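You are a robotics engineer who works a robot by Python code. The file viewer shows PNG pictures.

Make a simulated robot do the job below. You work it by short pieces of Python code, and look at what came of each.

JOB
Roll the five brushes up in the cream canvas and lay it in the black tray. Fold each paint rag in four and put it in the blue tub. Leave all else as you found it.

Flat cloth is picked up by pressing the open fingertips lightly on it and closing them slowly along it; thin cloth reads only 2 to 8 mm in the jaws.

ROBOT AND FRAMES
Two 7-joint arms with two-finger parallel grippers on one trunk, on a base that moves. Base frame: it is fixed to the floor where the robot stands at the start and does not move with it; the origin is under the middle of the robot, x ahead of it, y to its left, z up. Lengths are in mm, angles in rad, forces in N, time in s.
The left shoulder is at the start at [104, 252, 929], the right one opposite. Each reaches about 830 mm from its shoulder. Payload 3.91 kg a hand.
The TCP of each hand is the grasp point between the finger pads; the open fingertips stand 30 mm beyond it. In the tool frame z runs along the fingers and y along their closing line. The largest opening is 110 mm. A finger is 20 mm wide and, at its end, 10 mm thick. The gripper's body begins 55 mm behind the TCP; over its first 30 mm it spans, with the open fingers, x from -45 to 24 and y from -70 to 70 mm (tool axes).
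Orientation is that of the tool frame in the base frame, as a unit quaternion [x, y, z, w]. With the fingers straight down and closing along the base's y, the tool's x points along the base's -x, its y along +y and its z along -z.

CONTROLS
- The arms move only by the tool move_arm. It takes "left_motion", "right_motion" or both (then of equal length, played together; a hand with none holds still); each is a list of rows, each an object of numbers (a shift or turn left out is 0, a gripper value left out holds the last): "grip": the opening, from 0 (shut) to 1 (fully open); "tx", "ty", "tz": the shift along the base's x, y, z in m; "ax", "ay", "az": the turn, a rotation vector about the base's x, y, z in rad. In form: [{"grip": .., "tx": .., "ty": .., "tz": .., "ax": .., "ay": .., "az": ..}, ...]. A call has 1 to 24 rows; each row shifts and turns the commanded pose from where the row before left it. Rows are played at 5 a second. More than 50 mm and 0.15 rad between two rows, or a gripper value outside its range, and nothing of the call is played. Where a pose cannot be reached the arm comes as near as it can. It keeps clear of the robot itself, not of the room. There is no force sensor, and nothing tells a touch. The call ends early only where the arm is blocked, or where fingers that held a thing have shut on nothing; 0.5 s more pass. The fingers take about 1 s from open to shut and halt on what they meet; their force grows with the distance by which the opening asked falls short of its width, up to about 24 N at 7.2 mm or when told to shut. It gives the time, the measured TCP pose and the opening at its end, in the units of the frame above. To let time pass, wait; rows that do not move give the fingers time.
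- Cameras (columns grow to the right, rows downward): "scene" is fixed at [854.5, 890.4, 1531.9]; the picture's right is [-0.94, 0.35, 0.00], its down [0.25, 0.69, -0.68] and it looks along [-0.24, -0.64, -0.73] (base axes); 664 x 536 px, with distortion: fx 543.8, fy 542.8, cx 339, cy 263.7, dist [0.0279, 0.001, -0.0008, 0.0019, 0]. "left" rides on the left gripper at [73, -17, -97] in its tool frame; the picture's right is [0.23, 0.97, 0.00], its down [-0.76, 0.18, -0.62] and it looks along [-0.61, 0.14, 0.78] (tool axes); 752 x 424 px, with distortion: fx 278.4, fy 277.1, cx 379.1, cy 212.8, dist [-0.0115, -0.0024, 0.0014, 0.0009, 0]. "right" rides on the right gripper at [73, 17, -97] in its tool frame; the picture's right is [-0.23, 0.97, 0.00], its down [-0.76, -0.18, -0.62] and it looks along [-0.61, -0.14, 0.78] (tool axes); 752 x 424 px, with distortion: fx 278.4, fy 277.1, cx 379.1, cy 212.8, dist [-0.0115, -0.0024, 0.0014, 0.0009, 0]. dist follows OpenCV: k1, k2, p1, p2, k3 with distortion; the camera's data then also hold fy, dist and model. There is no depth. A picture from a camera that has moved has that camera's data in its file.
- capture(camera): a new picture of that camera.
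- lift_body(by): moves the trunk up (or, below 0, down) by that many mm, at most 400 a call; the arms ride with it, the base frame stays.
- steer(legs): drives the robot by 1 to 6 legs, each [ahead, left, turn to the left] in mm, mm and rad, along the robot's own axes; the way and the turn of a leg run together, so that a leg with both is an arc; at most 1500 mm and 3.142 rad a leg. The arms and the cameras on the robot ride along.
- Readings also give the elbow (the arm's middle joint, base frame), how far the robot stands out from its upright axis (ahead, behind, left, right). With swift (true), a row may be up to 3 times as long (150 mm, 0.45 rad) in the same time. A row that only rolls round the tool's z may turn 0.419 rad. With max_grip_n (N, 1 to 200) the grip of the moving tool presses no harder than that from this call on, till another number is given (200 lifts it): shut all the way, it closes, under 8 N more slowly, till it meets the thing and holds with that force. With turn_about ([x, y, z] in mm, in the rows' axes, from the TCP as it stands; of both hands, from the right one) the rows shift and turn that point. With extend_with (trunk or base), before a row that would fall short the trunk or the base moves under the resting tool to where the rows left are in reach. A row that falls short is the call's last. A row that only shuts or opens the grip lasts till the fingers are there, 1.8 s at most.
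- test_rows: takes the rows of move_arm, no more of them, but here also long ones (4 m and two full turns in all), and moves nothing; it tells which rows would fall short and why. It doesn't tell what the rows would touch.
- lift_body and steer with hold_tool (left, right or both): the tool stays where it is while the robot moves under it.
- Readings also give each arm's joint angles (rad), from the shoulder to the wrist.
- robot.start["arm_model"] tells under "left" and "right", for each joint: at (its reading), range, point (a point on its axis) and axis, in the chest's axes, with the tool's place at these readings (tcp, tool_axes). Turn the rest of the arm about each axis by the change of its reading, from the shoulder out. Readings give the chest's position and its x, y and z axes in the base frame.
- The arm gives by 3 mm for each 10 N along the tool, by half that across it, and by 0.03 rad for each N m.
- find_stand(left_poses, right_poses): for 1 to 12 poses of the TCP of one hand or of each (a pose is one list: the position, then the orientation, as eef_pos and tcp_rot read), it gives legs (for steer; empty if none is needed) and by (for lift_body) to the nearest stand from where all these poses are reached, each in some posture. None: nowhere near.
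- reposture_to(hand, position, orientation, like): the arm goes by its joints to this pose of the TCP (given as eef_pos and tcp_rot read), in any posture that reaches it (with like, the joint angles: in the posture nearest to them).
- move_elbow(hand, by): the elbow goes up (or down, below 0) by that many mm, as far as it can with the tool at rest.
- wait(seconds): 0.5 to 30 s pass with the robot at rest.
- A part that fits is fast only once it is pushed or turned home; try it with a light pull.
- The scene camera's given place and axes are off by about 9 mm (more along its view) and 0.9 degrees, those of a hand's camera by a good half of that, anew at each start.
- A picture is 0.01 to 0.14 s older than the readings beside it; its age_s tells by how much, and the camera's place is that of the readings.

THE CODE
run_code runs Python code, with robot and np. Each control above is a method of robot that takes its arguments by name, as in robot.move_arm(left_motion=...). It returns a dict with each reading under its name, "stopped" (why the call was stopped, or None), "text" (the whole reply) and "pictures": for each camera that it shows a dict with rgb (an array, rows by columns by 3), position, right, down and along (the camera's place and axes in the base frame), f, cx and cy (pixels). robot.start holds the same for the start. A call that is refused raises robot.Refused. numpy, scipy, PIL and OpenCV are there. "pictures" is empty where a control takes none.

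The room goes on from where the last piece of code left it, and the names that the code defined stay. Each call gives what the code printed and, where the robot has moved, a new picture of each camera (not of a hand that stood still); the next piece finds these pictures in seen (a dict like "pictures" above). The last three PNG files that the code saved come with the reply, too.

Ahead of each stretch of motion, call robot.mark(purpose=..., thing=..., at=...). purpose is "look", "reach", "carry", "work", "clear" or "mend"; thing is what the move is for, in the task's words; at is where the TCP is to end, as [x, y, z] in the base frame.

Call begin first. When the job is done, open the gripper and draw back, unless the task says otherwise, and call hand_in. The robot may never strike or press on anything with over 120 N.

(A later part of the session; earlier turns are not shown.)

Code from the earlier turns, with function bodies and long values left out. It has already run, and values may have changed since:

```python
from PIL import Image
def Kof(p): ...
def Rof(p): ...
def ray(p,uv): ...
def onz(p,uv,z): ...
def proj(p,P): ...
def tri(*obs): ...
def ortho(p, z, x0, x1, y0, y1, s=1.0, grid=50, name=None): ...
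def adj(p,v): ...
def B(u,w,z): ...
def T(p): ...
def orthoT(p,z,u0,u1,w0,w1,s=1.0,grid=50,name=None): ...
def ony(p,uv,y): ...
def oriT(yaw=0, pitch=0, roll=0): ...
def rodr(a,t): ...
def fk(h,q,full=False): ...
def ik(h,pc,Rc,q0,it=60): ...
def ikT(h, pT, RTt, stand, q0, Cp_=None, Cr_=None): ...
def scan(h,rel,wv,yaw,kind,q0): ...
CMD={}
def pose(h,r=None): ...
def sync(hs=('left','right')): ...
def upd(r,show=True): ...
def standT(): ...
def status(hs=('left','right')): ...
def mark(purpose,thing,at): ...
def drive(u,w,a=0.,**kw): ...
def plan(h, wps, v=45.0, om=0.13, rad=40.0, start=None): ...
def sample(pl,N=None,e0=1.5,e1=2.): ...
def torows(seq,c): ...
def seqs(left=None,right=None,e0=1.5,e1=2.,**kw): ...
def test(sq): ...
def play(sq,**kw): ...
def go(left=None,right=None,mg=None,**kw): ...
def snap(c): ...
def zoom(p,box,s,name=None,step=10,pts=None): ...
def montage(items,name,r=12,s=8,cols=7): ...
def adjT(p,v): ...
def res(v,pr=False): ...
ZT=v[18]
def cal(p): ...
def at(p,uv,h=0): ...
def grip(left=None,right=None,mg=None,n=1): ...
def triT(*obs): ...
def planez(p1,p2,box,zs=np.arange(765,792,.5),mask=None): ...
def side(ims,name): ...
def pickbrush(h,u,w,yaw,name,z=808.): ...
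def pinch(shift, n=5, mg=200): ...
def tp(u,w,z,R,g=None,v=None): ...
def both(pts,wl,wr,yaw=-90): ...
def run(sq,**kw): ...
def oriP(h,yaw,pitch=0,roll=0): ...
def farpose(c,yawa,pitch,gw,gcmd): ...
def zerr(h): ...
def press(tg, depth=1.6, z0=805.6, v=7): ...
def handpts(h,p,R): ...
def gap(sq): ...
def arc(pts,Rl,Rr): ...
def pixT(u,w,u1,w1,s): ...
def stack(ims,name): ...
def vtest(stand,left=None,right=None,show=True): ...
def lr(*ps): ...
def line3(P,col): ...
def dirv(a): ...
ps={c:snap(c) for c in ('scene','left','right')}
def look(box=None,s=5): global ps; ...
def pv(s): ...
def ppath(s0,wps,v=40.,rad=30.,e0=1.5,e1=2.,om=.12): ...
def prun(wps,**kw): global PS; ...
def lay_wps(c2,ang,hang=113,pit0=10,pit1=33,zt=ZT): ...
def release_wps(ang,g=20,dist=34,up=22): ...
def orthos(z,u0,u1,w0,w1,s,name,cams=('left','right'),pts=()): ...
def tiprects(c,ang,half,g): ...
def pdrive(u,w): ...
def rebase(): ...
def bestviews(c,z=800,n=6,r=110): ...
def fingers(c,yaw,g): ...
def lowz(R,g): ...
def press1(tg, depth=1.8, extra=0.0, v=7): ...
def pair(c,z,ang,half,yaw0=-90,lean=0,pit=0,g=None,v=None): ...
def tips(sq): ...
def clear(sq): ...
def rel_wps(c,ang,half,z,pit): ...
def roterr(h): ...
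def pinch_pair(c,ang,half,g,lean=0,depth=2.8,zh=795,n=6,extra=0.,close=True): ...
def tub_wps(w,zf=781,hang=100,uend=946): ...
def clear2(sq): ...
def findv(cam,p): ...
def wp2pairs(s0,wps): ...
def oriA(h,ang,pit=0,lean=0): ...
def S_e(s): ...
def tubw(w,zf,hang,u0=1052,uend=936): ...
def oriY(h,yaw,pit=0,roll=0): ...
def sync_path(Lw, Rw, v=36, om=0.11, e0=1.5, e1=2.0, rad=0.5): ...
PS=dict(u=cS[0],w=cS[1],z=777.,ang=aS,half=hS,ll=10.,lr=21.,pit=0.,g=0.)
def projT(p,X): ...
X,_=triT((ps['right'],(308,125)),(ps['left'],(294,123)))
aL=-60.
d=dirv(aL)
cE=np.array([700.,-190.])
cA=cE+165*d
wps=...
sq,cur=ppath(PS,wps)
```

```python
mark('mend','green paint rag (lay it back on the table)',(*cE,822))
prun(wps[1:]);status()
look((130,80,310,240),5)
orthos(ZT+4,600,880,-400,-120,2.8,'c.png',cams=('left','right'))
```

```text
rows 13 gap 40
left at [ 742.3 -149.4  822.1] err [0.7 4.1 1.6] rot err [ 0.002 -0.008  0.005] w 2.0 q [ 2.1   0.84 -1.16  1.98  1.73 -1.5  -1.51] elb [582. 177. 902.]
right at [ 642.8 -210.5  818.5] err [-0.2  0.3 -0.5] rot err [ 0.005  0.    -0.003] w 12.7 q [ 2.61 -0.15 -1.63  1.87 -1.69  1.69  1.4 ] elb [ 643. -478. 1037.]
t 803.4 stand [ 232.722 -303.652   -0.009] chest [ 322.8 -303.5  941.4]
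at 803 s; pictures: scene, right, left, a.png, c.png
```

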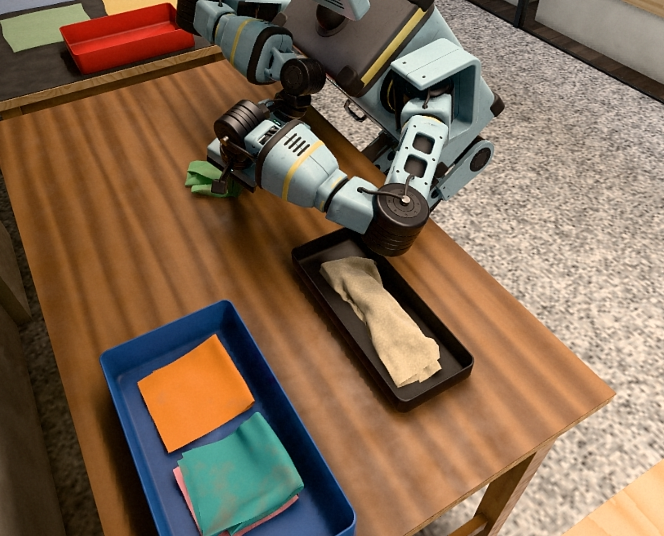

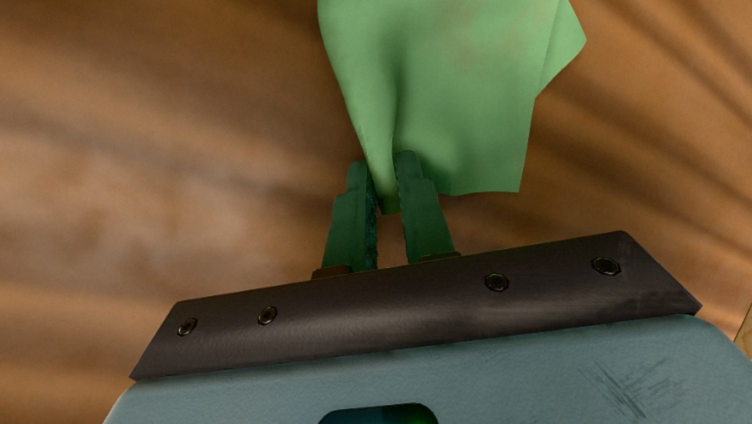

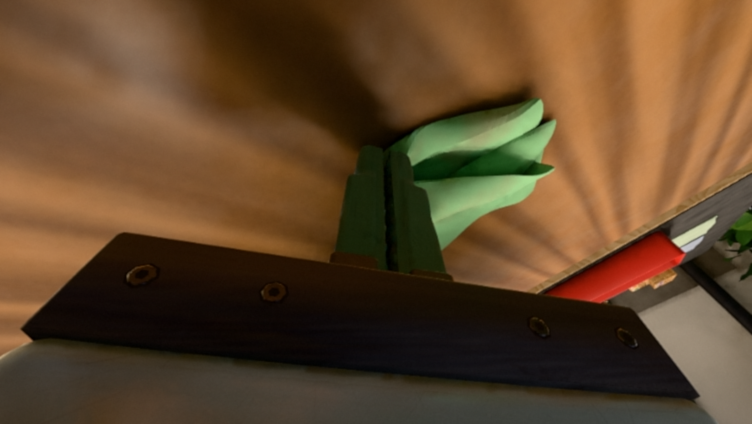

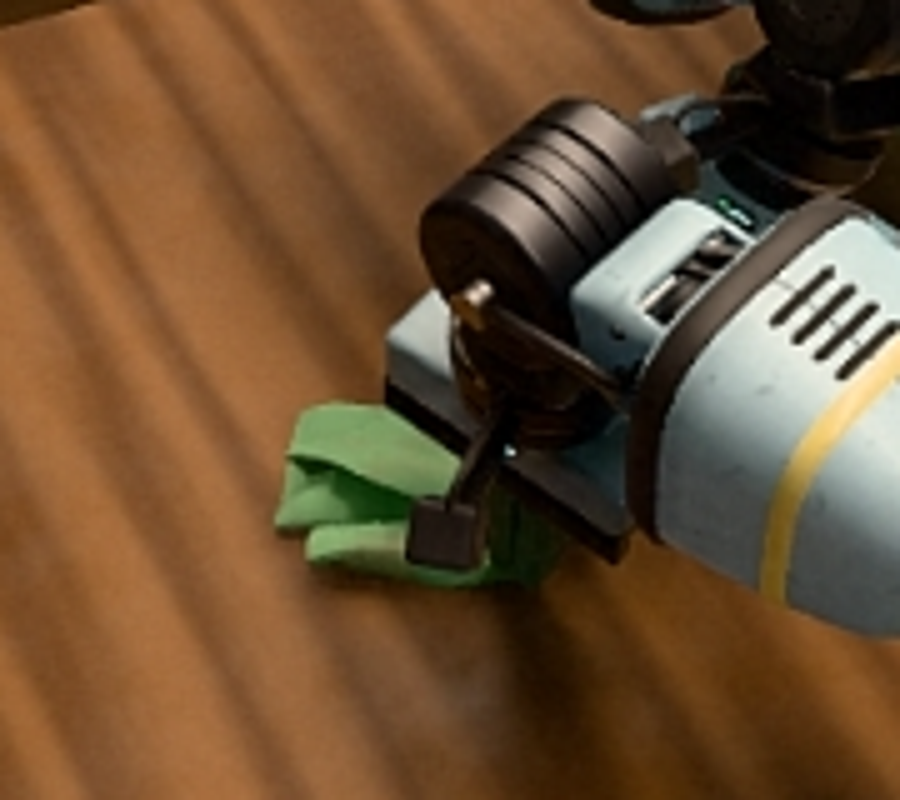

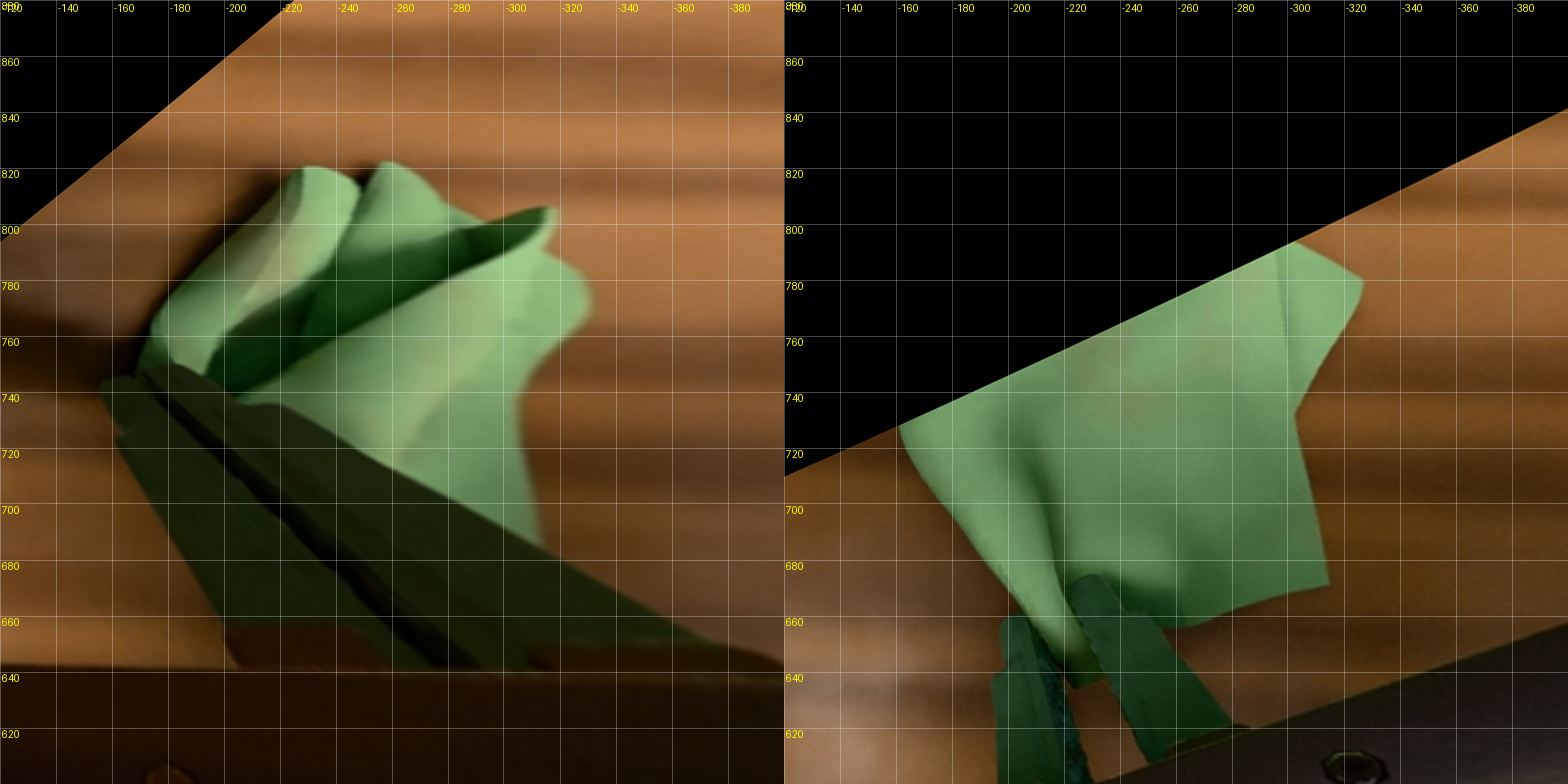

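```python
C1=np.array([672.,-315.]);a1=12.;c1=C1+35*dirv(a1)+10*dirv(a1+90)
w1=[dict(g=30,z=795.,v=1),dict(half=68.,z=812.,pit=-18.,v=14)]
sq0,cur=ppath(PS,w1)
keep={h:list(CMD[h]) for h in CMD}
for h in CMD: CMD[h]=list(sq0[h][-1])
Lw=[tp(770,-120,862,oriA('left',-45,-10,6),40),tp(745,-70,885,oriA('left',-20,-4,4),50),tp(730,-60,885,oriA('left',-5,0,4),50)]
Rw=[tp(635,-245,850,oriA('right',-42,-10,14),40),tp(680,-290,845,oriA('right',-10,-3,6),50),tp(c1[0],c1[1],815,oriA('right',a1,0,4),50)]
sq1=sync_path(Lw,Rw,v=34,om=.12)
for h in CMD: CMD[h]=keep[h]
sq={h:sq0[h]+sq1[h] for h in CMD}
print(len(sq['left']),test(sq),gap(sq),clear(sq))
mark('mend','green paint rag (take its top corner)',(*c1,845))
run(sq);status()
look((130,80,310,240),5)
orthos(ZT+3,600,880,-400,-120,2.8,'c.png',cams=('scene','right'),pts=fingers(c1,a1-90,50))
```

```text
22 every row is in reach 40 {'table': 48, 'tray': 135, 'tub': 196}
left at [731.3 -54.  916. ] err [0.9 3.9 1.1] rot err [ 0.009 -0.003  0.002] w 49.0 q [ 2.49  0.89 -1.31  1.86  1.89 -1.89 -0.6 ] elb [566. 188. 987.]
right at [ 704.8 -300.8  844.5] err [ 0.2 -0.8 -0.4] rot err [-0.006  0.001  0.002] w 49.1 q [ 2.38  0.25 -1.38  1.75 -1.4   1.7  -0.26] elb [ 664. -611.  971.]
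t 808.7 stand [ 232.722 -303.652   -0.009] chest [ 323.3 -303.6  940.4]
at 809 s; pictures: scene, right, left, a.png, c.png
```

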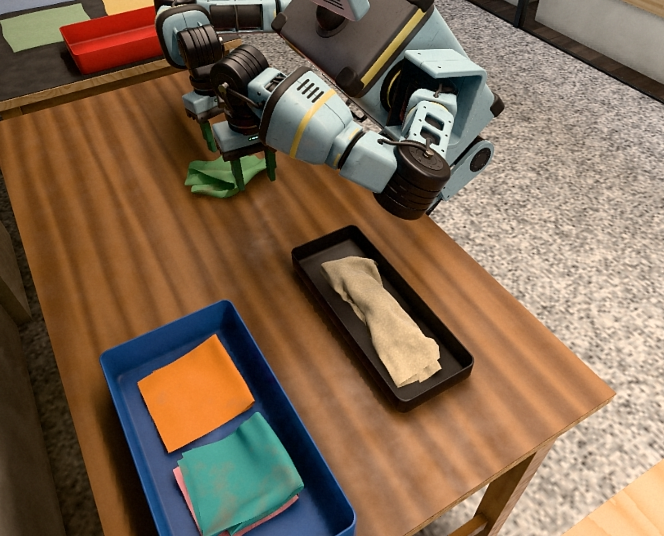

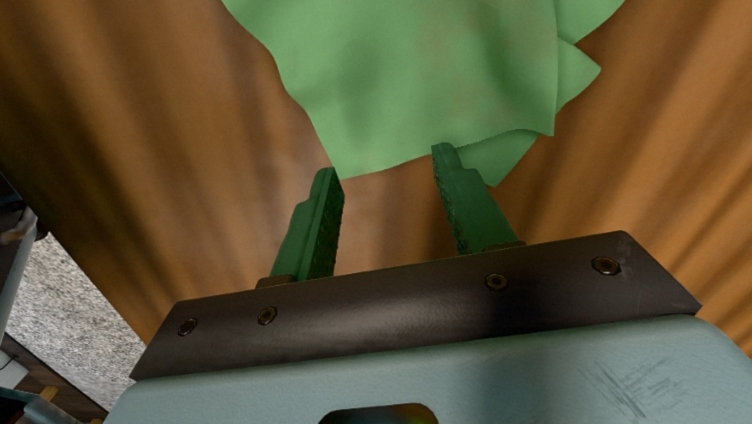

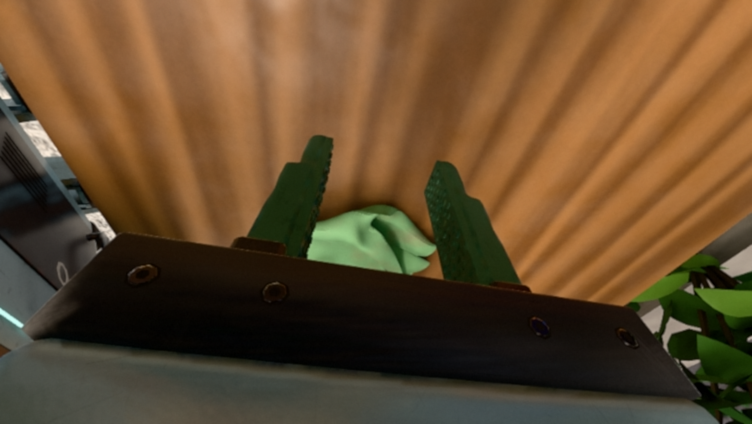

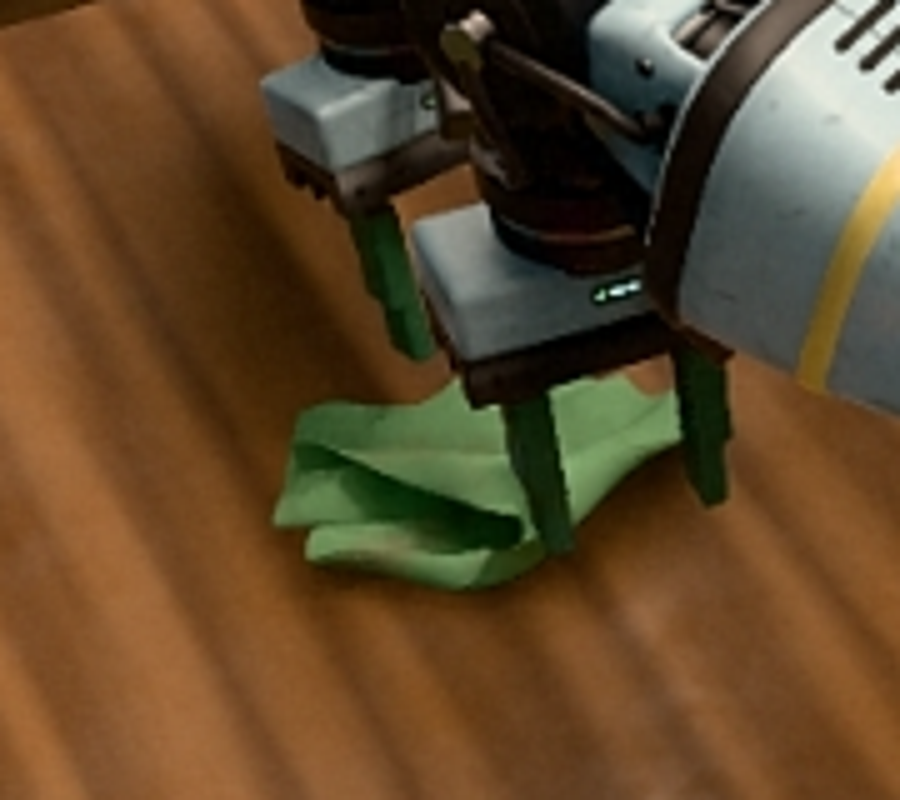

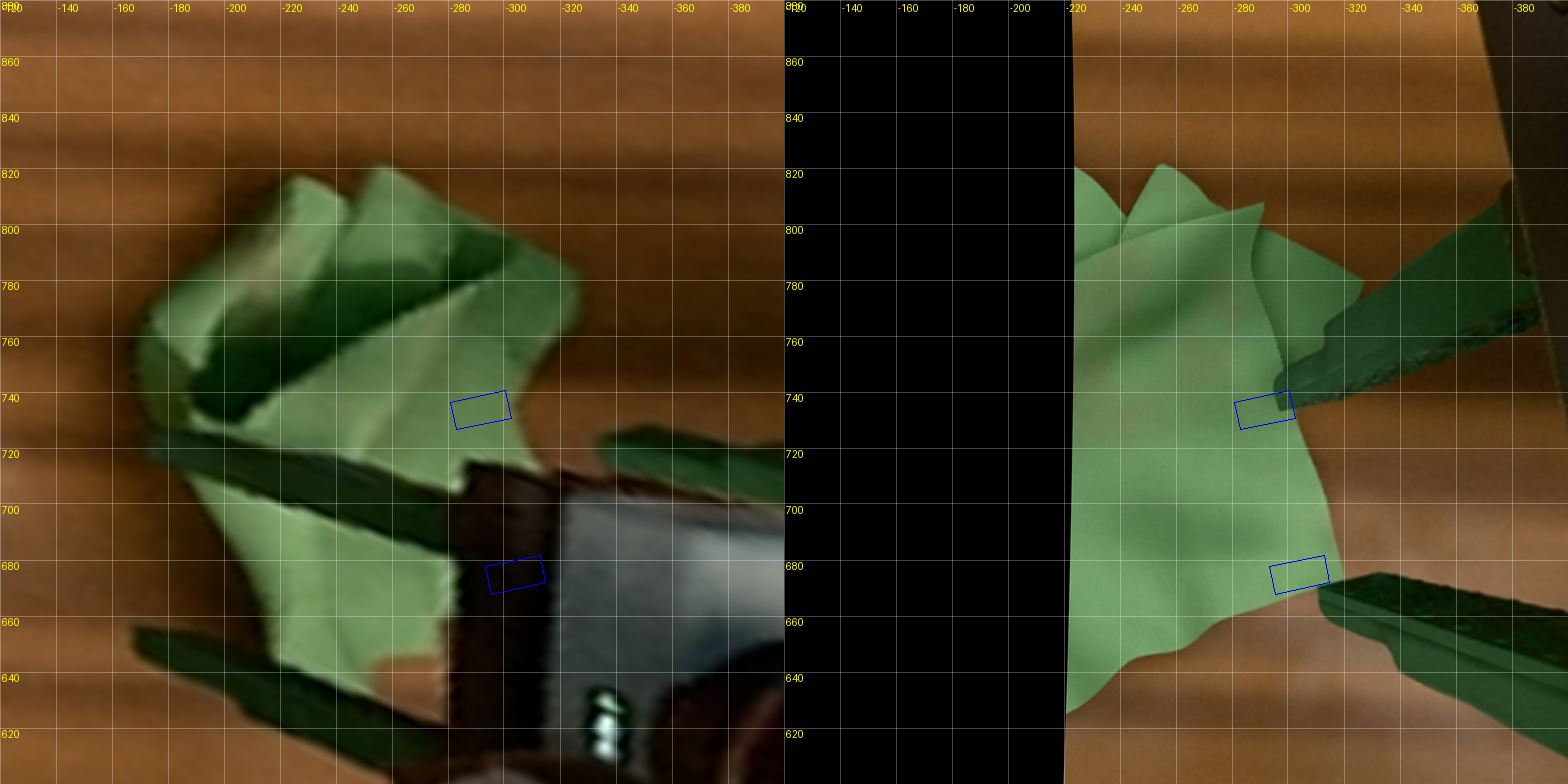

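```python
C1=np.array([672.,-320.]);a1=17.;c1=C1+35*dirv(a1)+9*dirv(a1+90);RR=oriA('right',a1,0,4)
mark('mend','green paint rag (take its top corner)',(*c1,807))
press1({'right':(c1[0],c1[1],RR,50)},depth=2.3,extra=.3)
pinch({'right':(0,0,0)},n=6);status(('right',))
look((130,80,310,240),5)
```

```text
give {'right': 2.9} z {'right': 809.5}
right at [ 703.3 -303.1  809.6] err [-0.2  0.1  2.7] rot err [-0.001 -0.003  0.002] w 7.1 q [ 2.32  0.27 -1.42  1.79 -1.46  1.66 -0.34] elb [ 665. -617.  950.]
t 817.3 stand [ 232.722 -303.652   -0.009] chest [ 323.  -303.7  940.4]
at 817 s; pictures: scene, right, a.png
```

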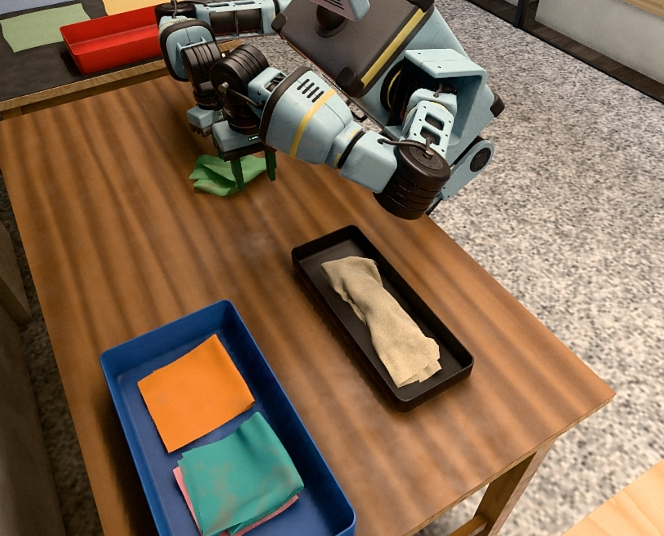

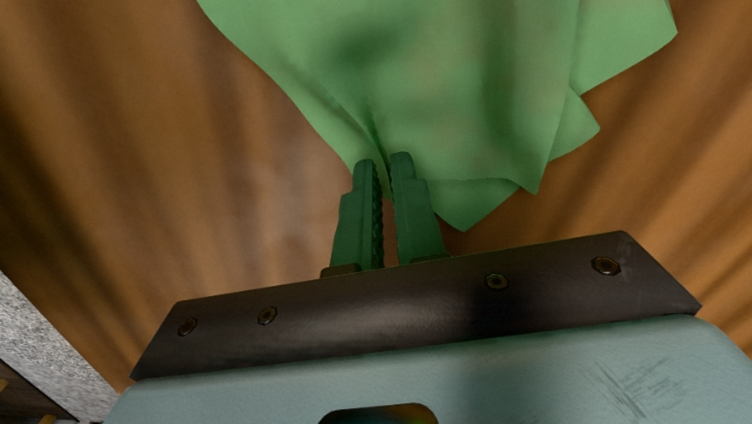

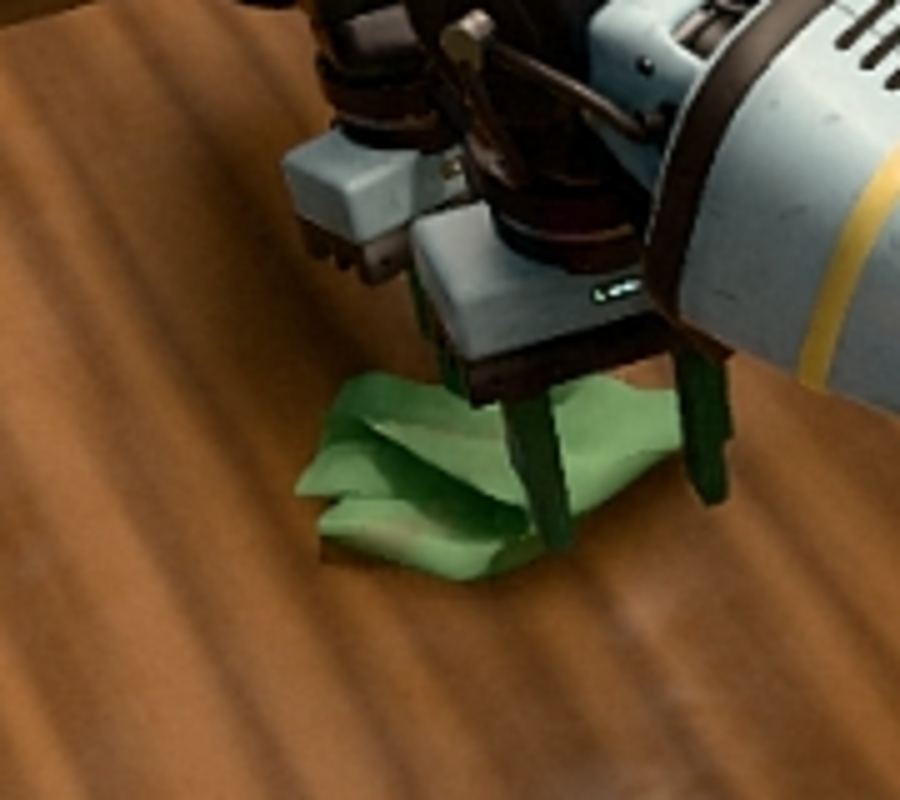

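```python
mark('mend','green paint rag (lift its top corner)',(*c1,860))
run(seqs(right=[tp(c1[0],c1[1]-4,830,RR,None,14)]));status(('right',))
look((130,80,310,240),5)
zoom(ps['right'],(200,0,640,280),2.5,'b.png',step=0)
```

```text
right at [ 703.1 -306.8  859.7] err [-0.4  0.3 -0.2] rot err [-0.004 -0.003  0.002] w 2.7 q [ 2.4   0.26 -1.36  1.76 -1.37  1.72 -0.35] elb [ 662. -616.  980.]
t 818.8 stand [ 232.722 -303.652   -0.009] chest [ 323.1 -303.4  941.3]
at 819 s; pictures: scene, right, a.png, b.png
```

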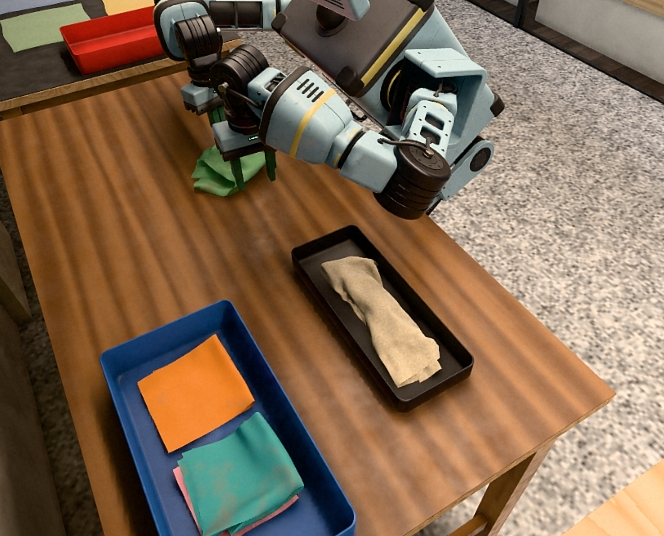

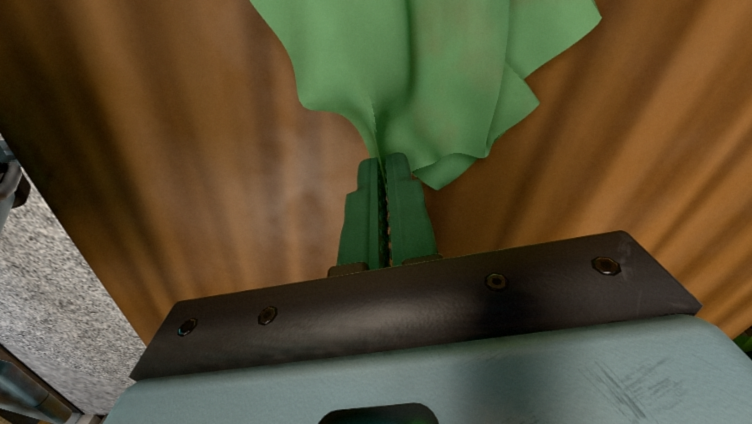

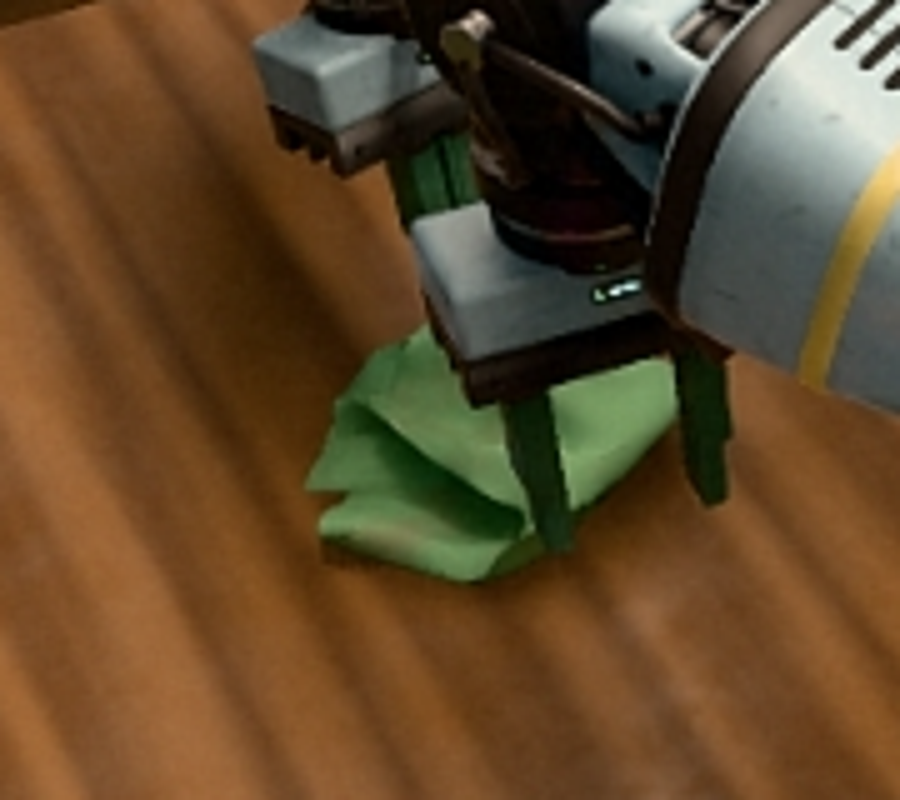

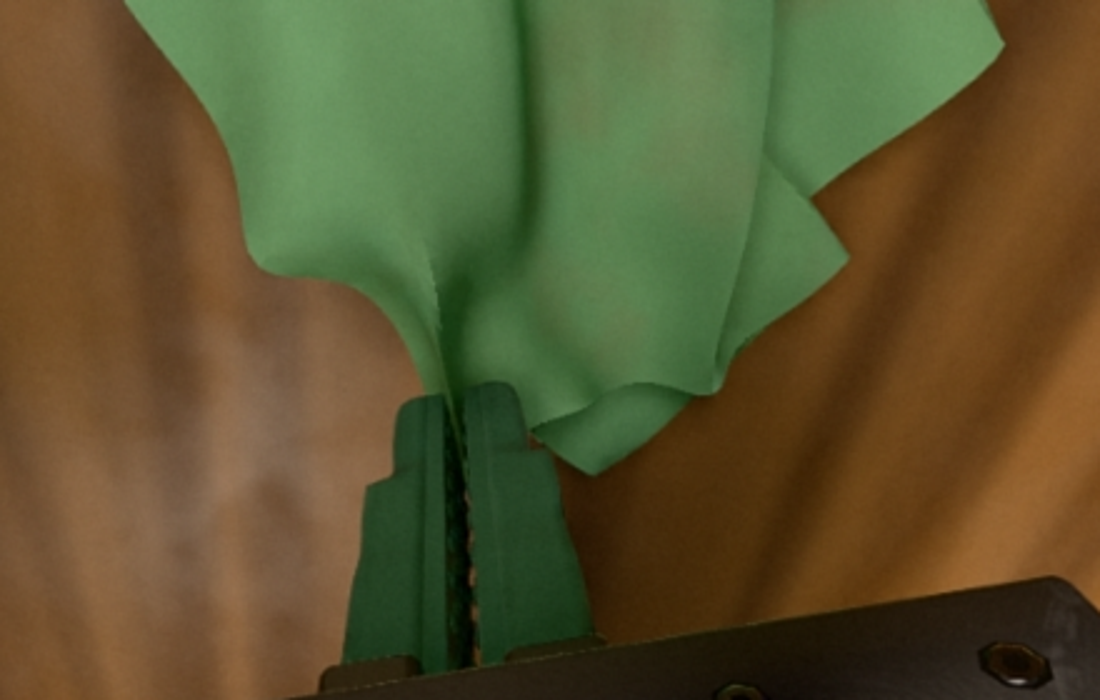

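```python
sq=seqs(right=[tp(695,-318,930,oriA('right',12,0,4)),tp(690,-335,1048,oriA('right',5,0,4))],v=32)
print(test(sq),gap(sq))
mark('mend','green paint rag (open it)',(690,-335,1078))
run(sq);status(('right',))
look((130,40,310,240),4.5)
```

```text
every row is in reach 121
right at [ 690.2 -337.1 1077.9] err [-0.  -0.1 -0. ] rot err [-0.001  0.     0.001] w 2.7 q [ 2.8   0.22 -1.23  1.38 -1.05  2.   -0.27] elb [ 615. -603. 1107.]
t 821.3 stand [ 232.722 -303.652   -0.009] chest [ 323.1 -303.4  941.6]
at 822 s; pictures: scene, right, a.png
```

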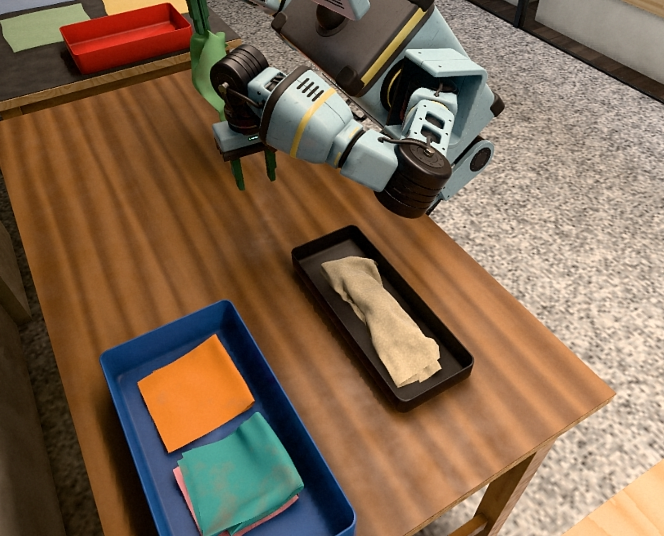

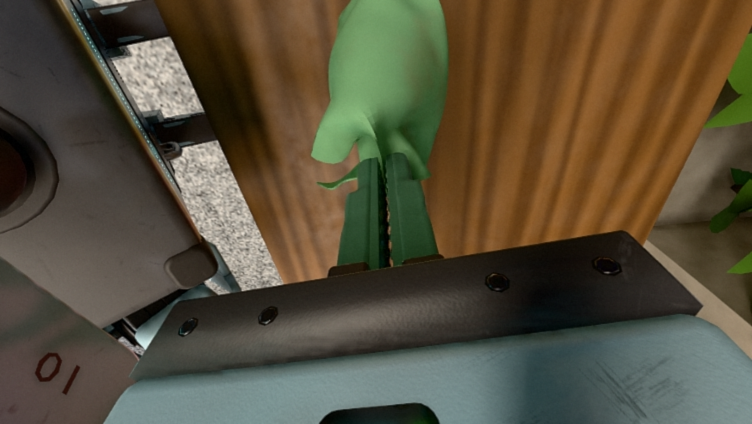

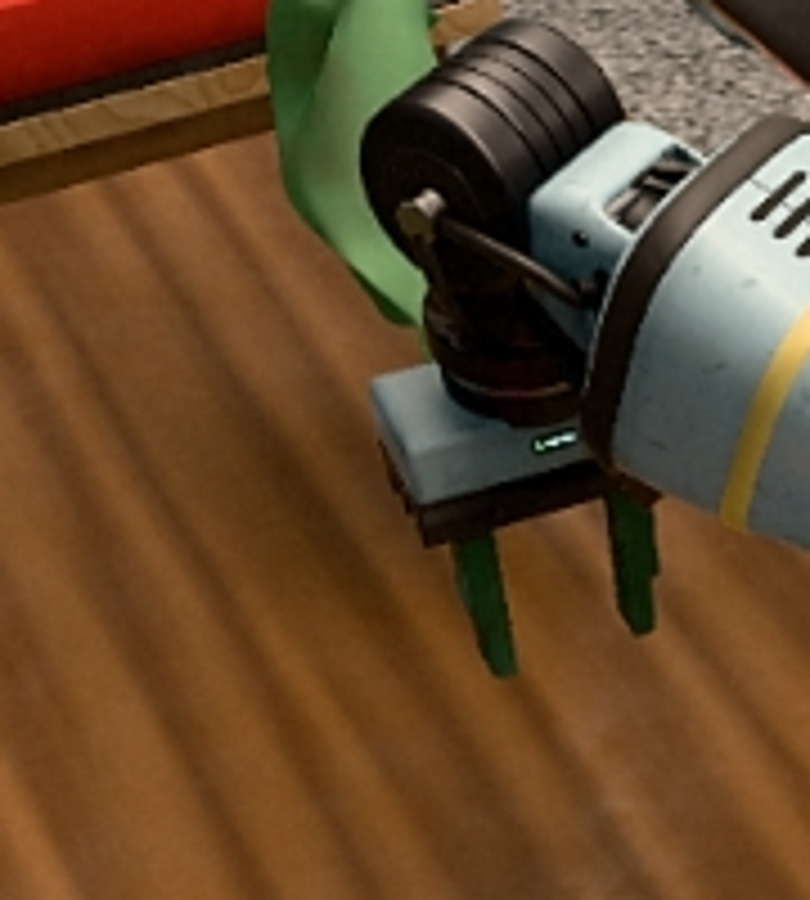

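```python
Image.fromarray(ps['left']['rgb']).save('b.png')
for tip,R in (((640,-110,850),oriA('left',0,0,40)),((650,-130,860),oriA('left',0,0,50))):
    W=tp(*tip,R,50);sq=seqs(left=[W]);print(test(sq),gap(sq),clear(sq))
    camp=W[0]+R@np.array([73,-17,-97.]);ax=[R@np.array(v) for v in ([0.23,0.97,0],[-.76,.18,-.62],[-.61,.14,.78])]
    for X in ((690,-335,790),(690,-335,900),(690,-335,1000),(660,-350,790),(740,-300,780)):
        v=np.array(X)-camp;print(X,round(379+278*(v@ax[0])/(v@ax[2])),round(213+277*(v@ax[1])/(v@ax[2])))
```

```text
every row is in reach 170 {'table': 109, 'tray': 78, 'tub': 226}
(690, -335, 790) 393 193
(690, -335, 900) 381 274
(690, -335, 1000) 368 356
(660, -350, 790) 370 192
(740, -300, 780) 437 187
every row is in reach 170 {'table': 94, 'tray': 74, 'tub': 222}
(690, -335, 790) 396 152
(690, -335, 900) 381 236
(690, -335, 1000) 366 314
(660, -350, 790) 372 150
(740, -300, 780) 445 146
at 825 s; pictures: scene, b.png
```

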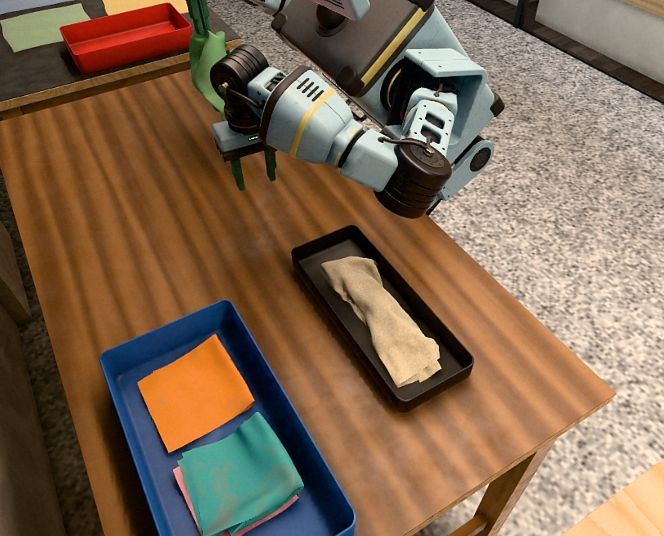

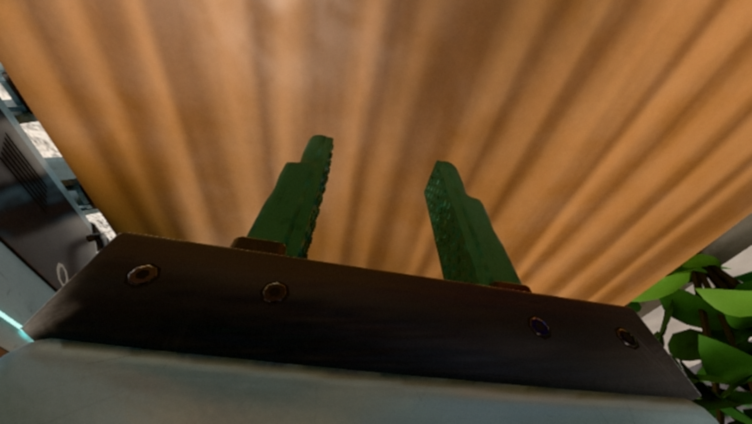

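```python
W=tp(636,-160,850,oriA('left',0,0,42),50);sq=seqs(left=[W],v=36);print(test(sq),gap(sq),clear(sq))
mark('reach','green paint rag (second corner)',tuple(W[0]))
run(sq);status(('left',))
look((150,20,330,220),4.5)
zoom(ps['left'],(280,100,520,280),4,'b.png',step=0)
```

```text
every row is in reach 168 {'table': 104, 'tray': 106, 'tub': 228}
left at [ 637.1 -135.5  873.5] err [0.8 4.4 1.2] rot err [0.004 0.004 0.003] w 49.0 q [ 2.22  1.2  -1.2   2.31  2.1  -1.16 -0.46] elb [488. 247. 932.]
t 826.5 stand [ 232.722 -303.652   -0.009] chest [ 323.2 -303.4  941. ]
at 827 s; pictures: scene, left, a.png, b.png
```

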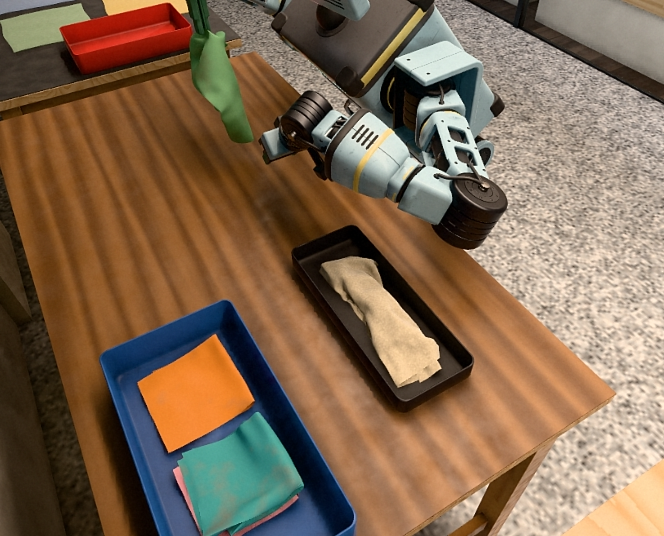

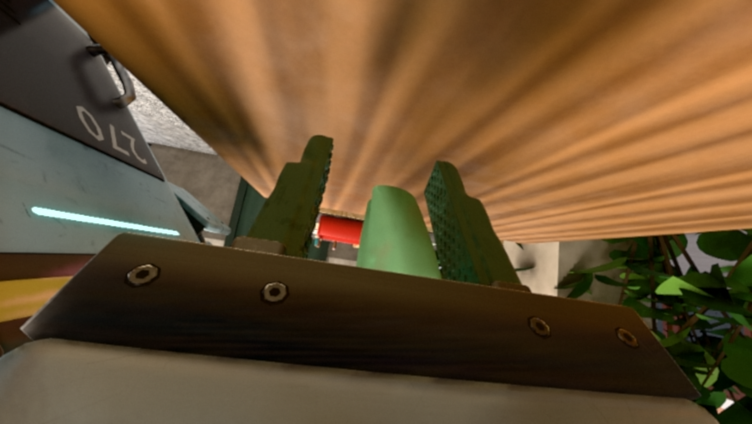

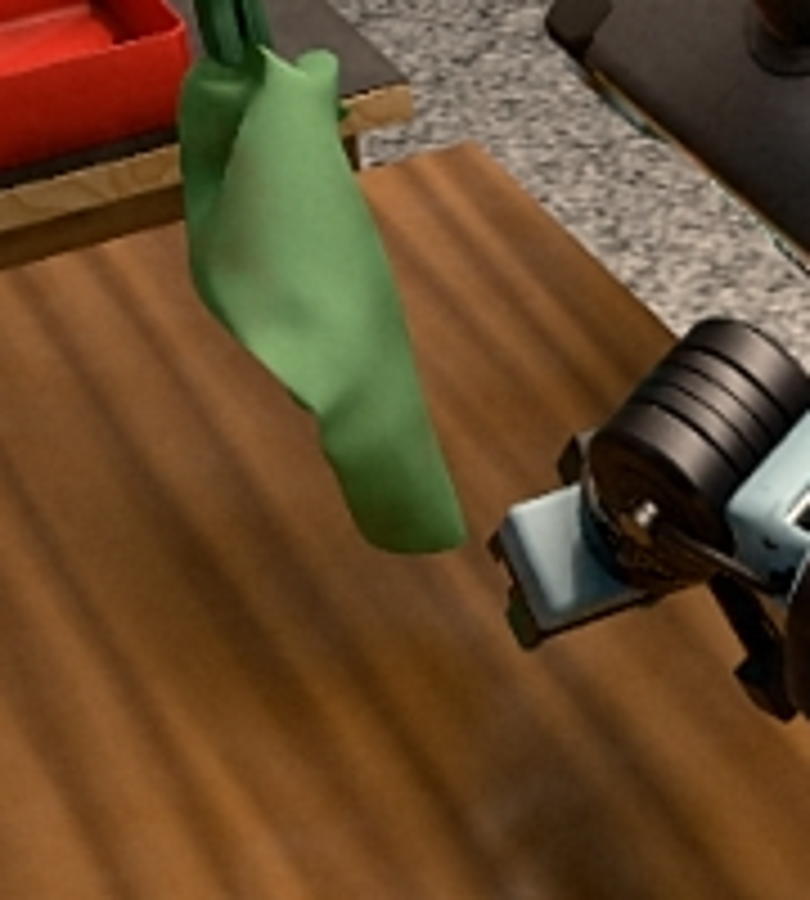

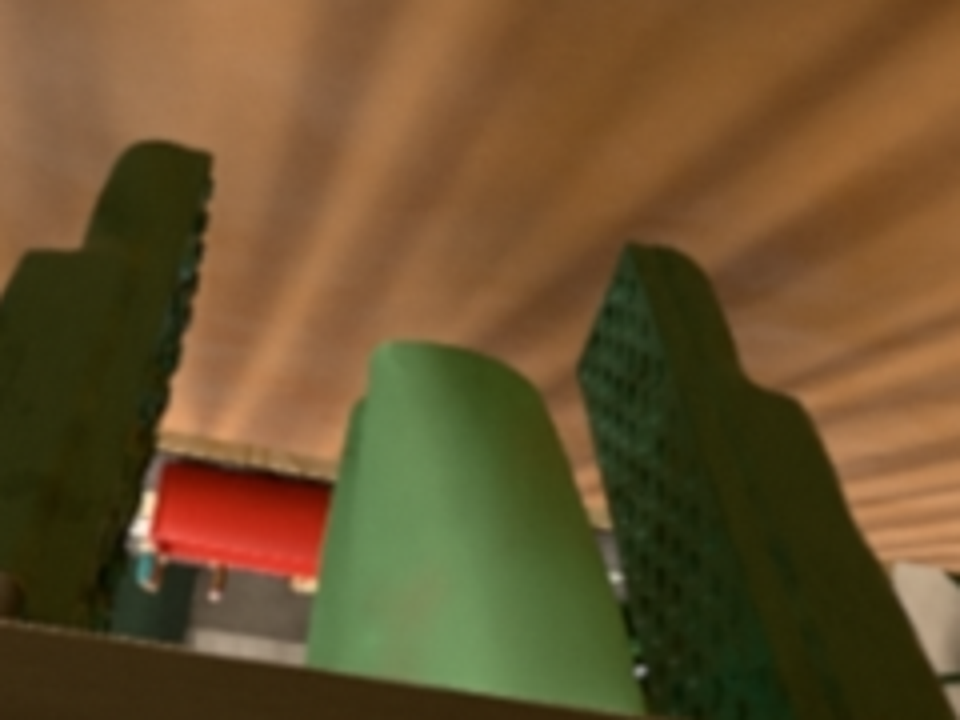

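```python
print(triT((ps['scene'],(250,141)),(ps['left'],(376,186))))
print(triT((ps['scene'],(235,141)),(ps['left'],(410,194))))
print('flap',triT((ps['scene'],(226,44)),(ps['right'],(318,183))),triT((ps['scene'],(222,32)),(ps['right'],(313,157))))
zoom(ps['right'],(280,0,480,240),4,'b.png',step=0)
zoom(ps['scene'],(175,0,265,150),6.5,'a.png',step=0)
```

```text
(array([ 651.4, -269. ,  826.3]), [3.7, 3.7])
(array([ 684.2, -279.7,  827.6]), [0.3, 0.3])
flap (array([ 639.8, -357.8, 1004.2]), [0.9, 0.9]) (array([ 655.6, -321.4, 1047.1]), [1.3, 1.3])
at 827 s; pictures: b.png, a.png
```

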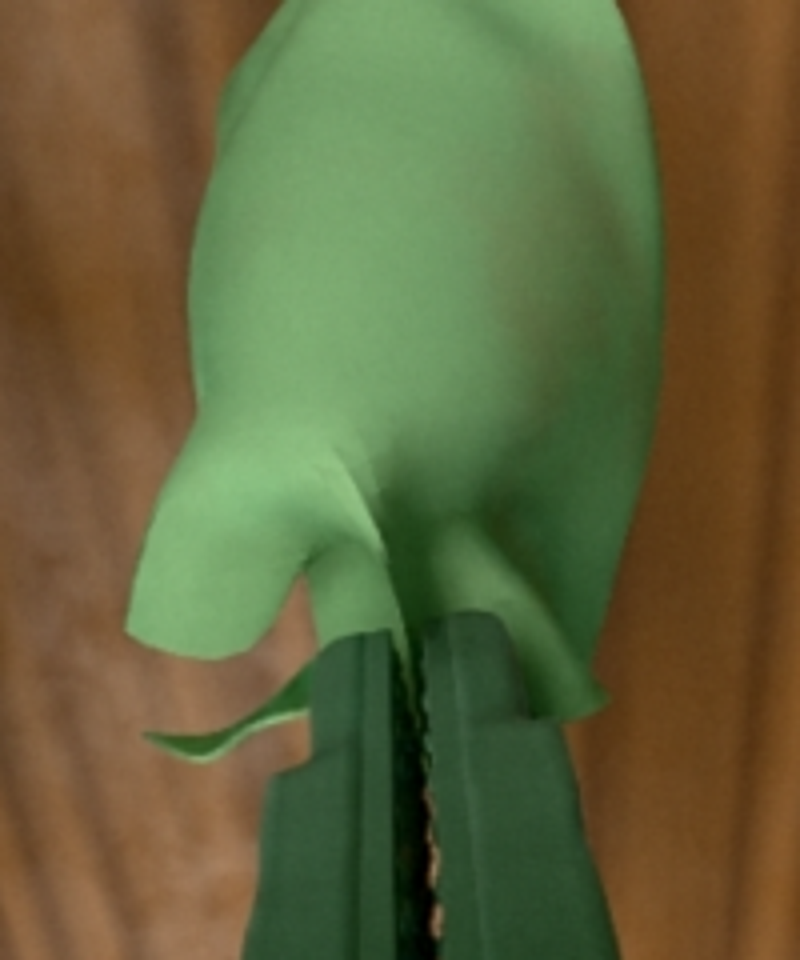

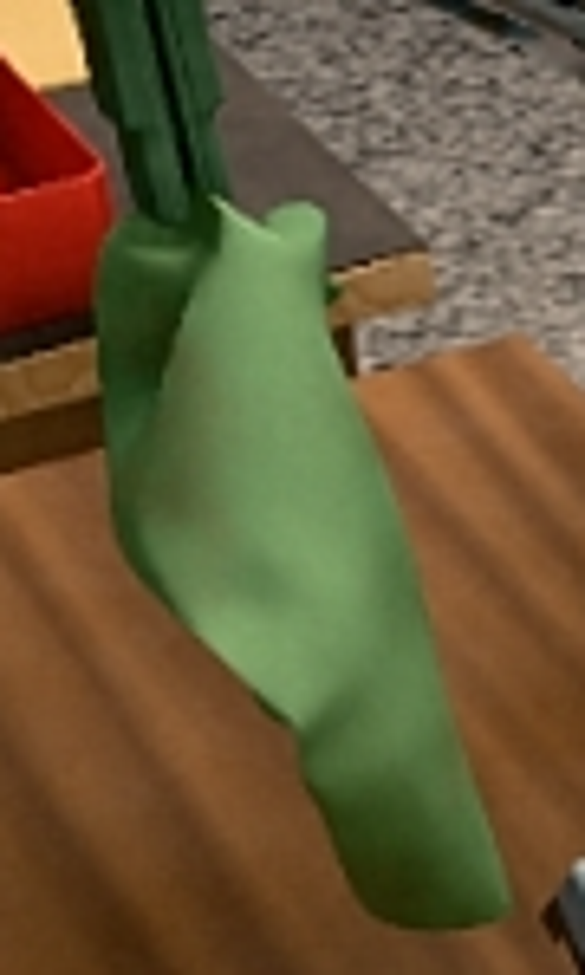

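```python
Rw=[tp(692,-350,995,oriA('right',3,0,6)),tp(700,-440,900,oriA('right',0,0,12)),tp(708,-525,812,oriA('right',0,0,18),None,24)]
Lw=[tp(650,-170,875,oriA('left',0,0,22),50)]
sq=seqs(left=Lw,right=Rw,v=28);print(len(sq['left']),test(sq),gap(sq),clear(sq))
mark('mend','green paint rag (trail it out)',(708,-534,840))
run(sq);status()
look((130,60,310,220),5)
orthos(ZT+3,560,860,-580,-240,2.4,'c.png',cams=('left','right'))
```

```text
14 every row is in reach 214 {'table': 101, 'tray': 108, 'tub': 269}
left at [ 651.3 -154.5  903.7] err [1.  4.3 0.9] rot err [0.003 0.002 0.002] w 49.0 q [ 2.43  0.91 -1.24  2.18  2.03 -1.51 -0.21] elb [564. 192. 976.]
right at [ 707.8 -534.5  840.4] err [-0.2 -0.2 -0.1] rot err [-0.005  0.002  0.002] w 2.7 q [ 2.26  1.04 -1.27  2.05 -1.27  1.57 -0.53] elb [ 529. -829.  937.]
t 829.8 stand [ 232.722 -303.652   -0.009] chest [ 323.1 -303.4  941.3]
at 830 s; pictures: scene, right, left, a.png, c.png
```

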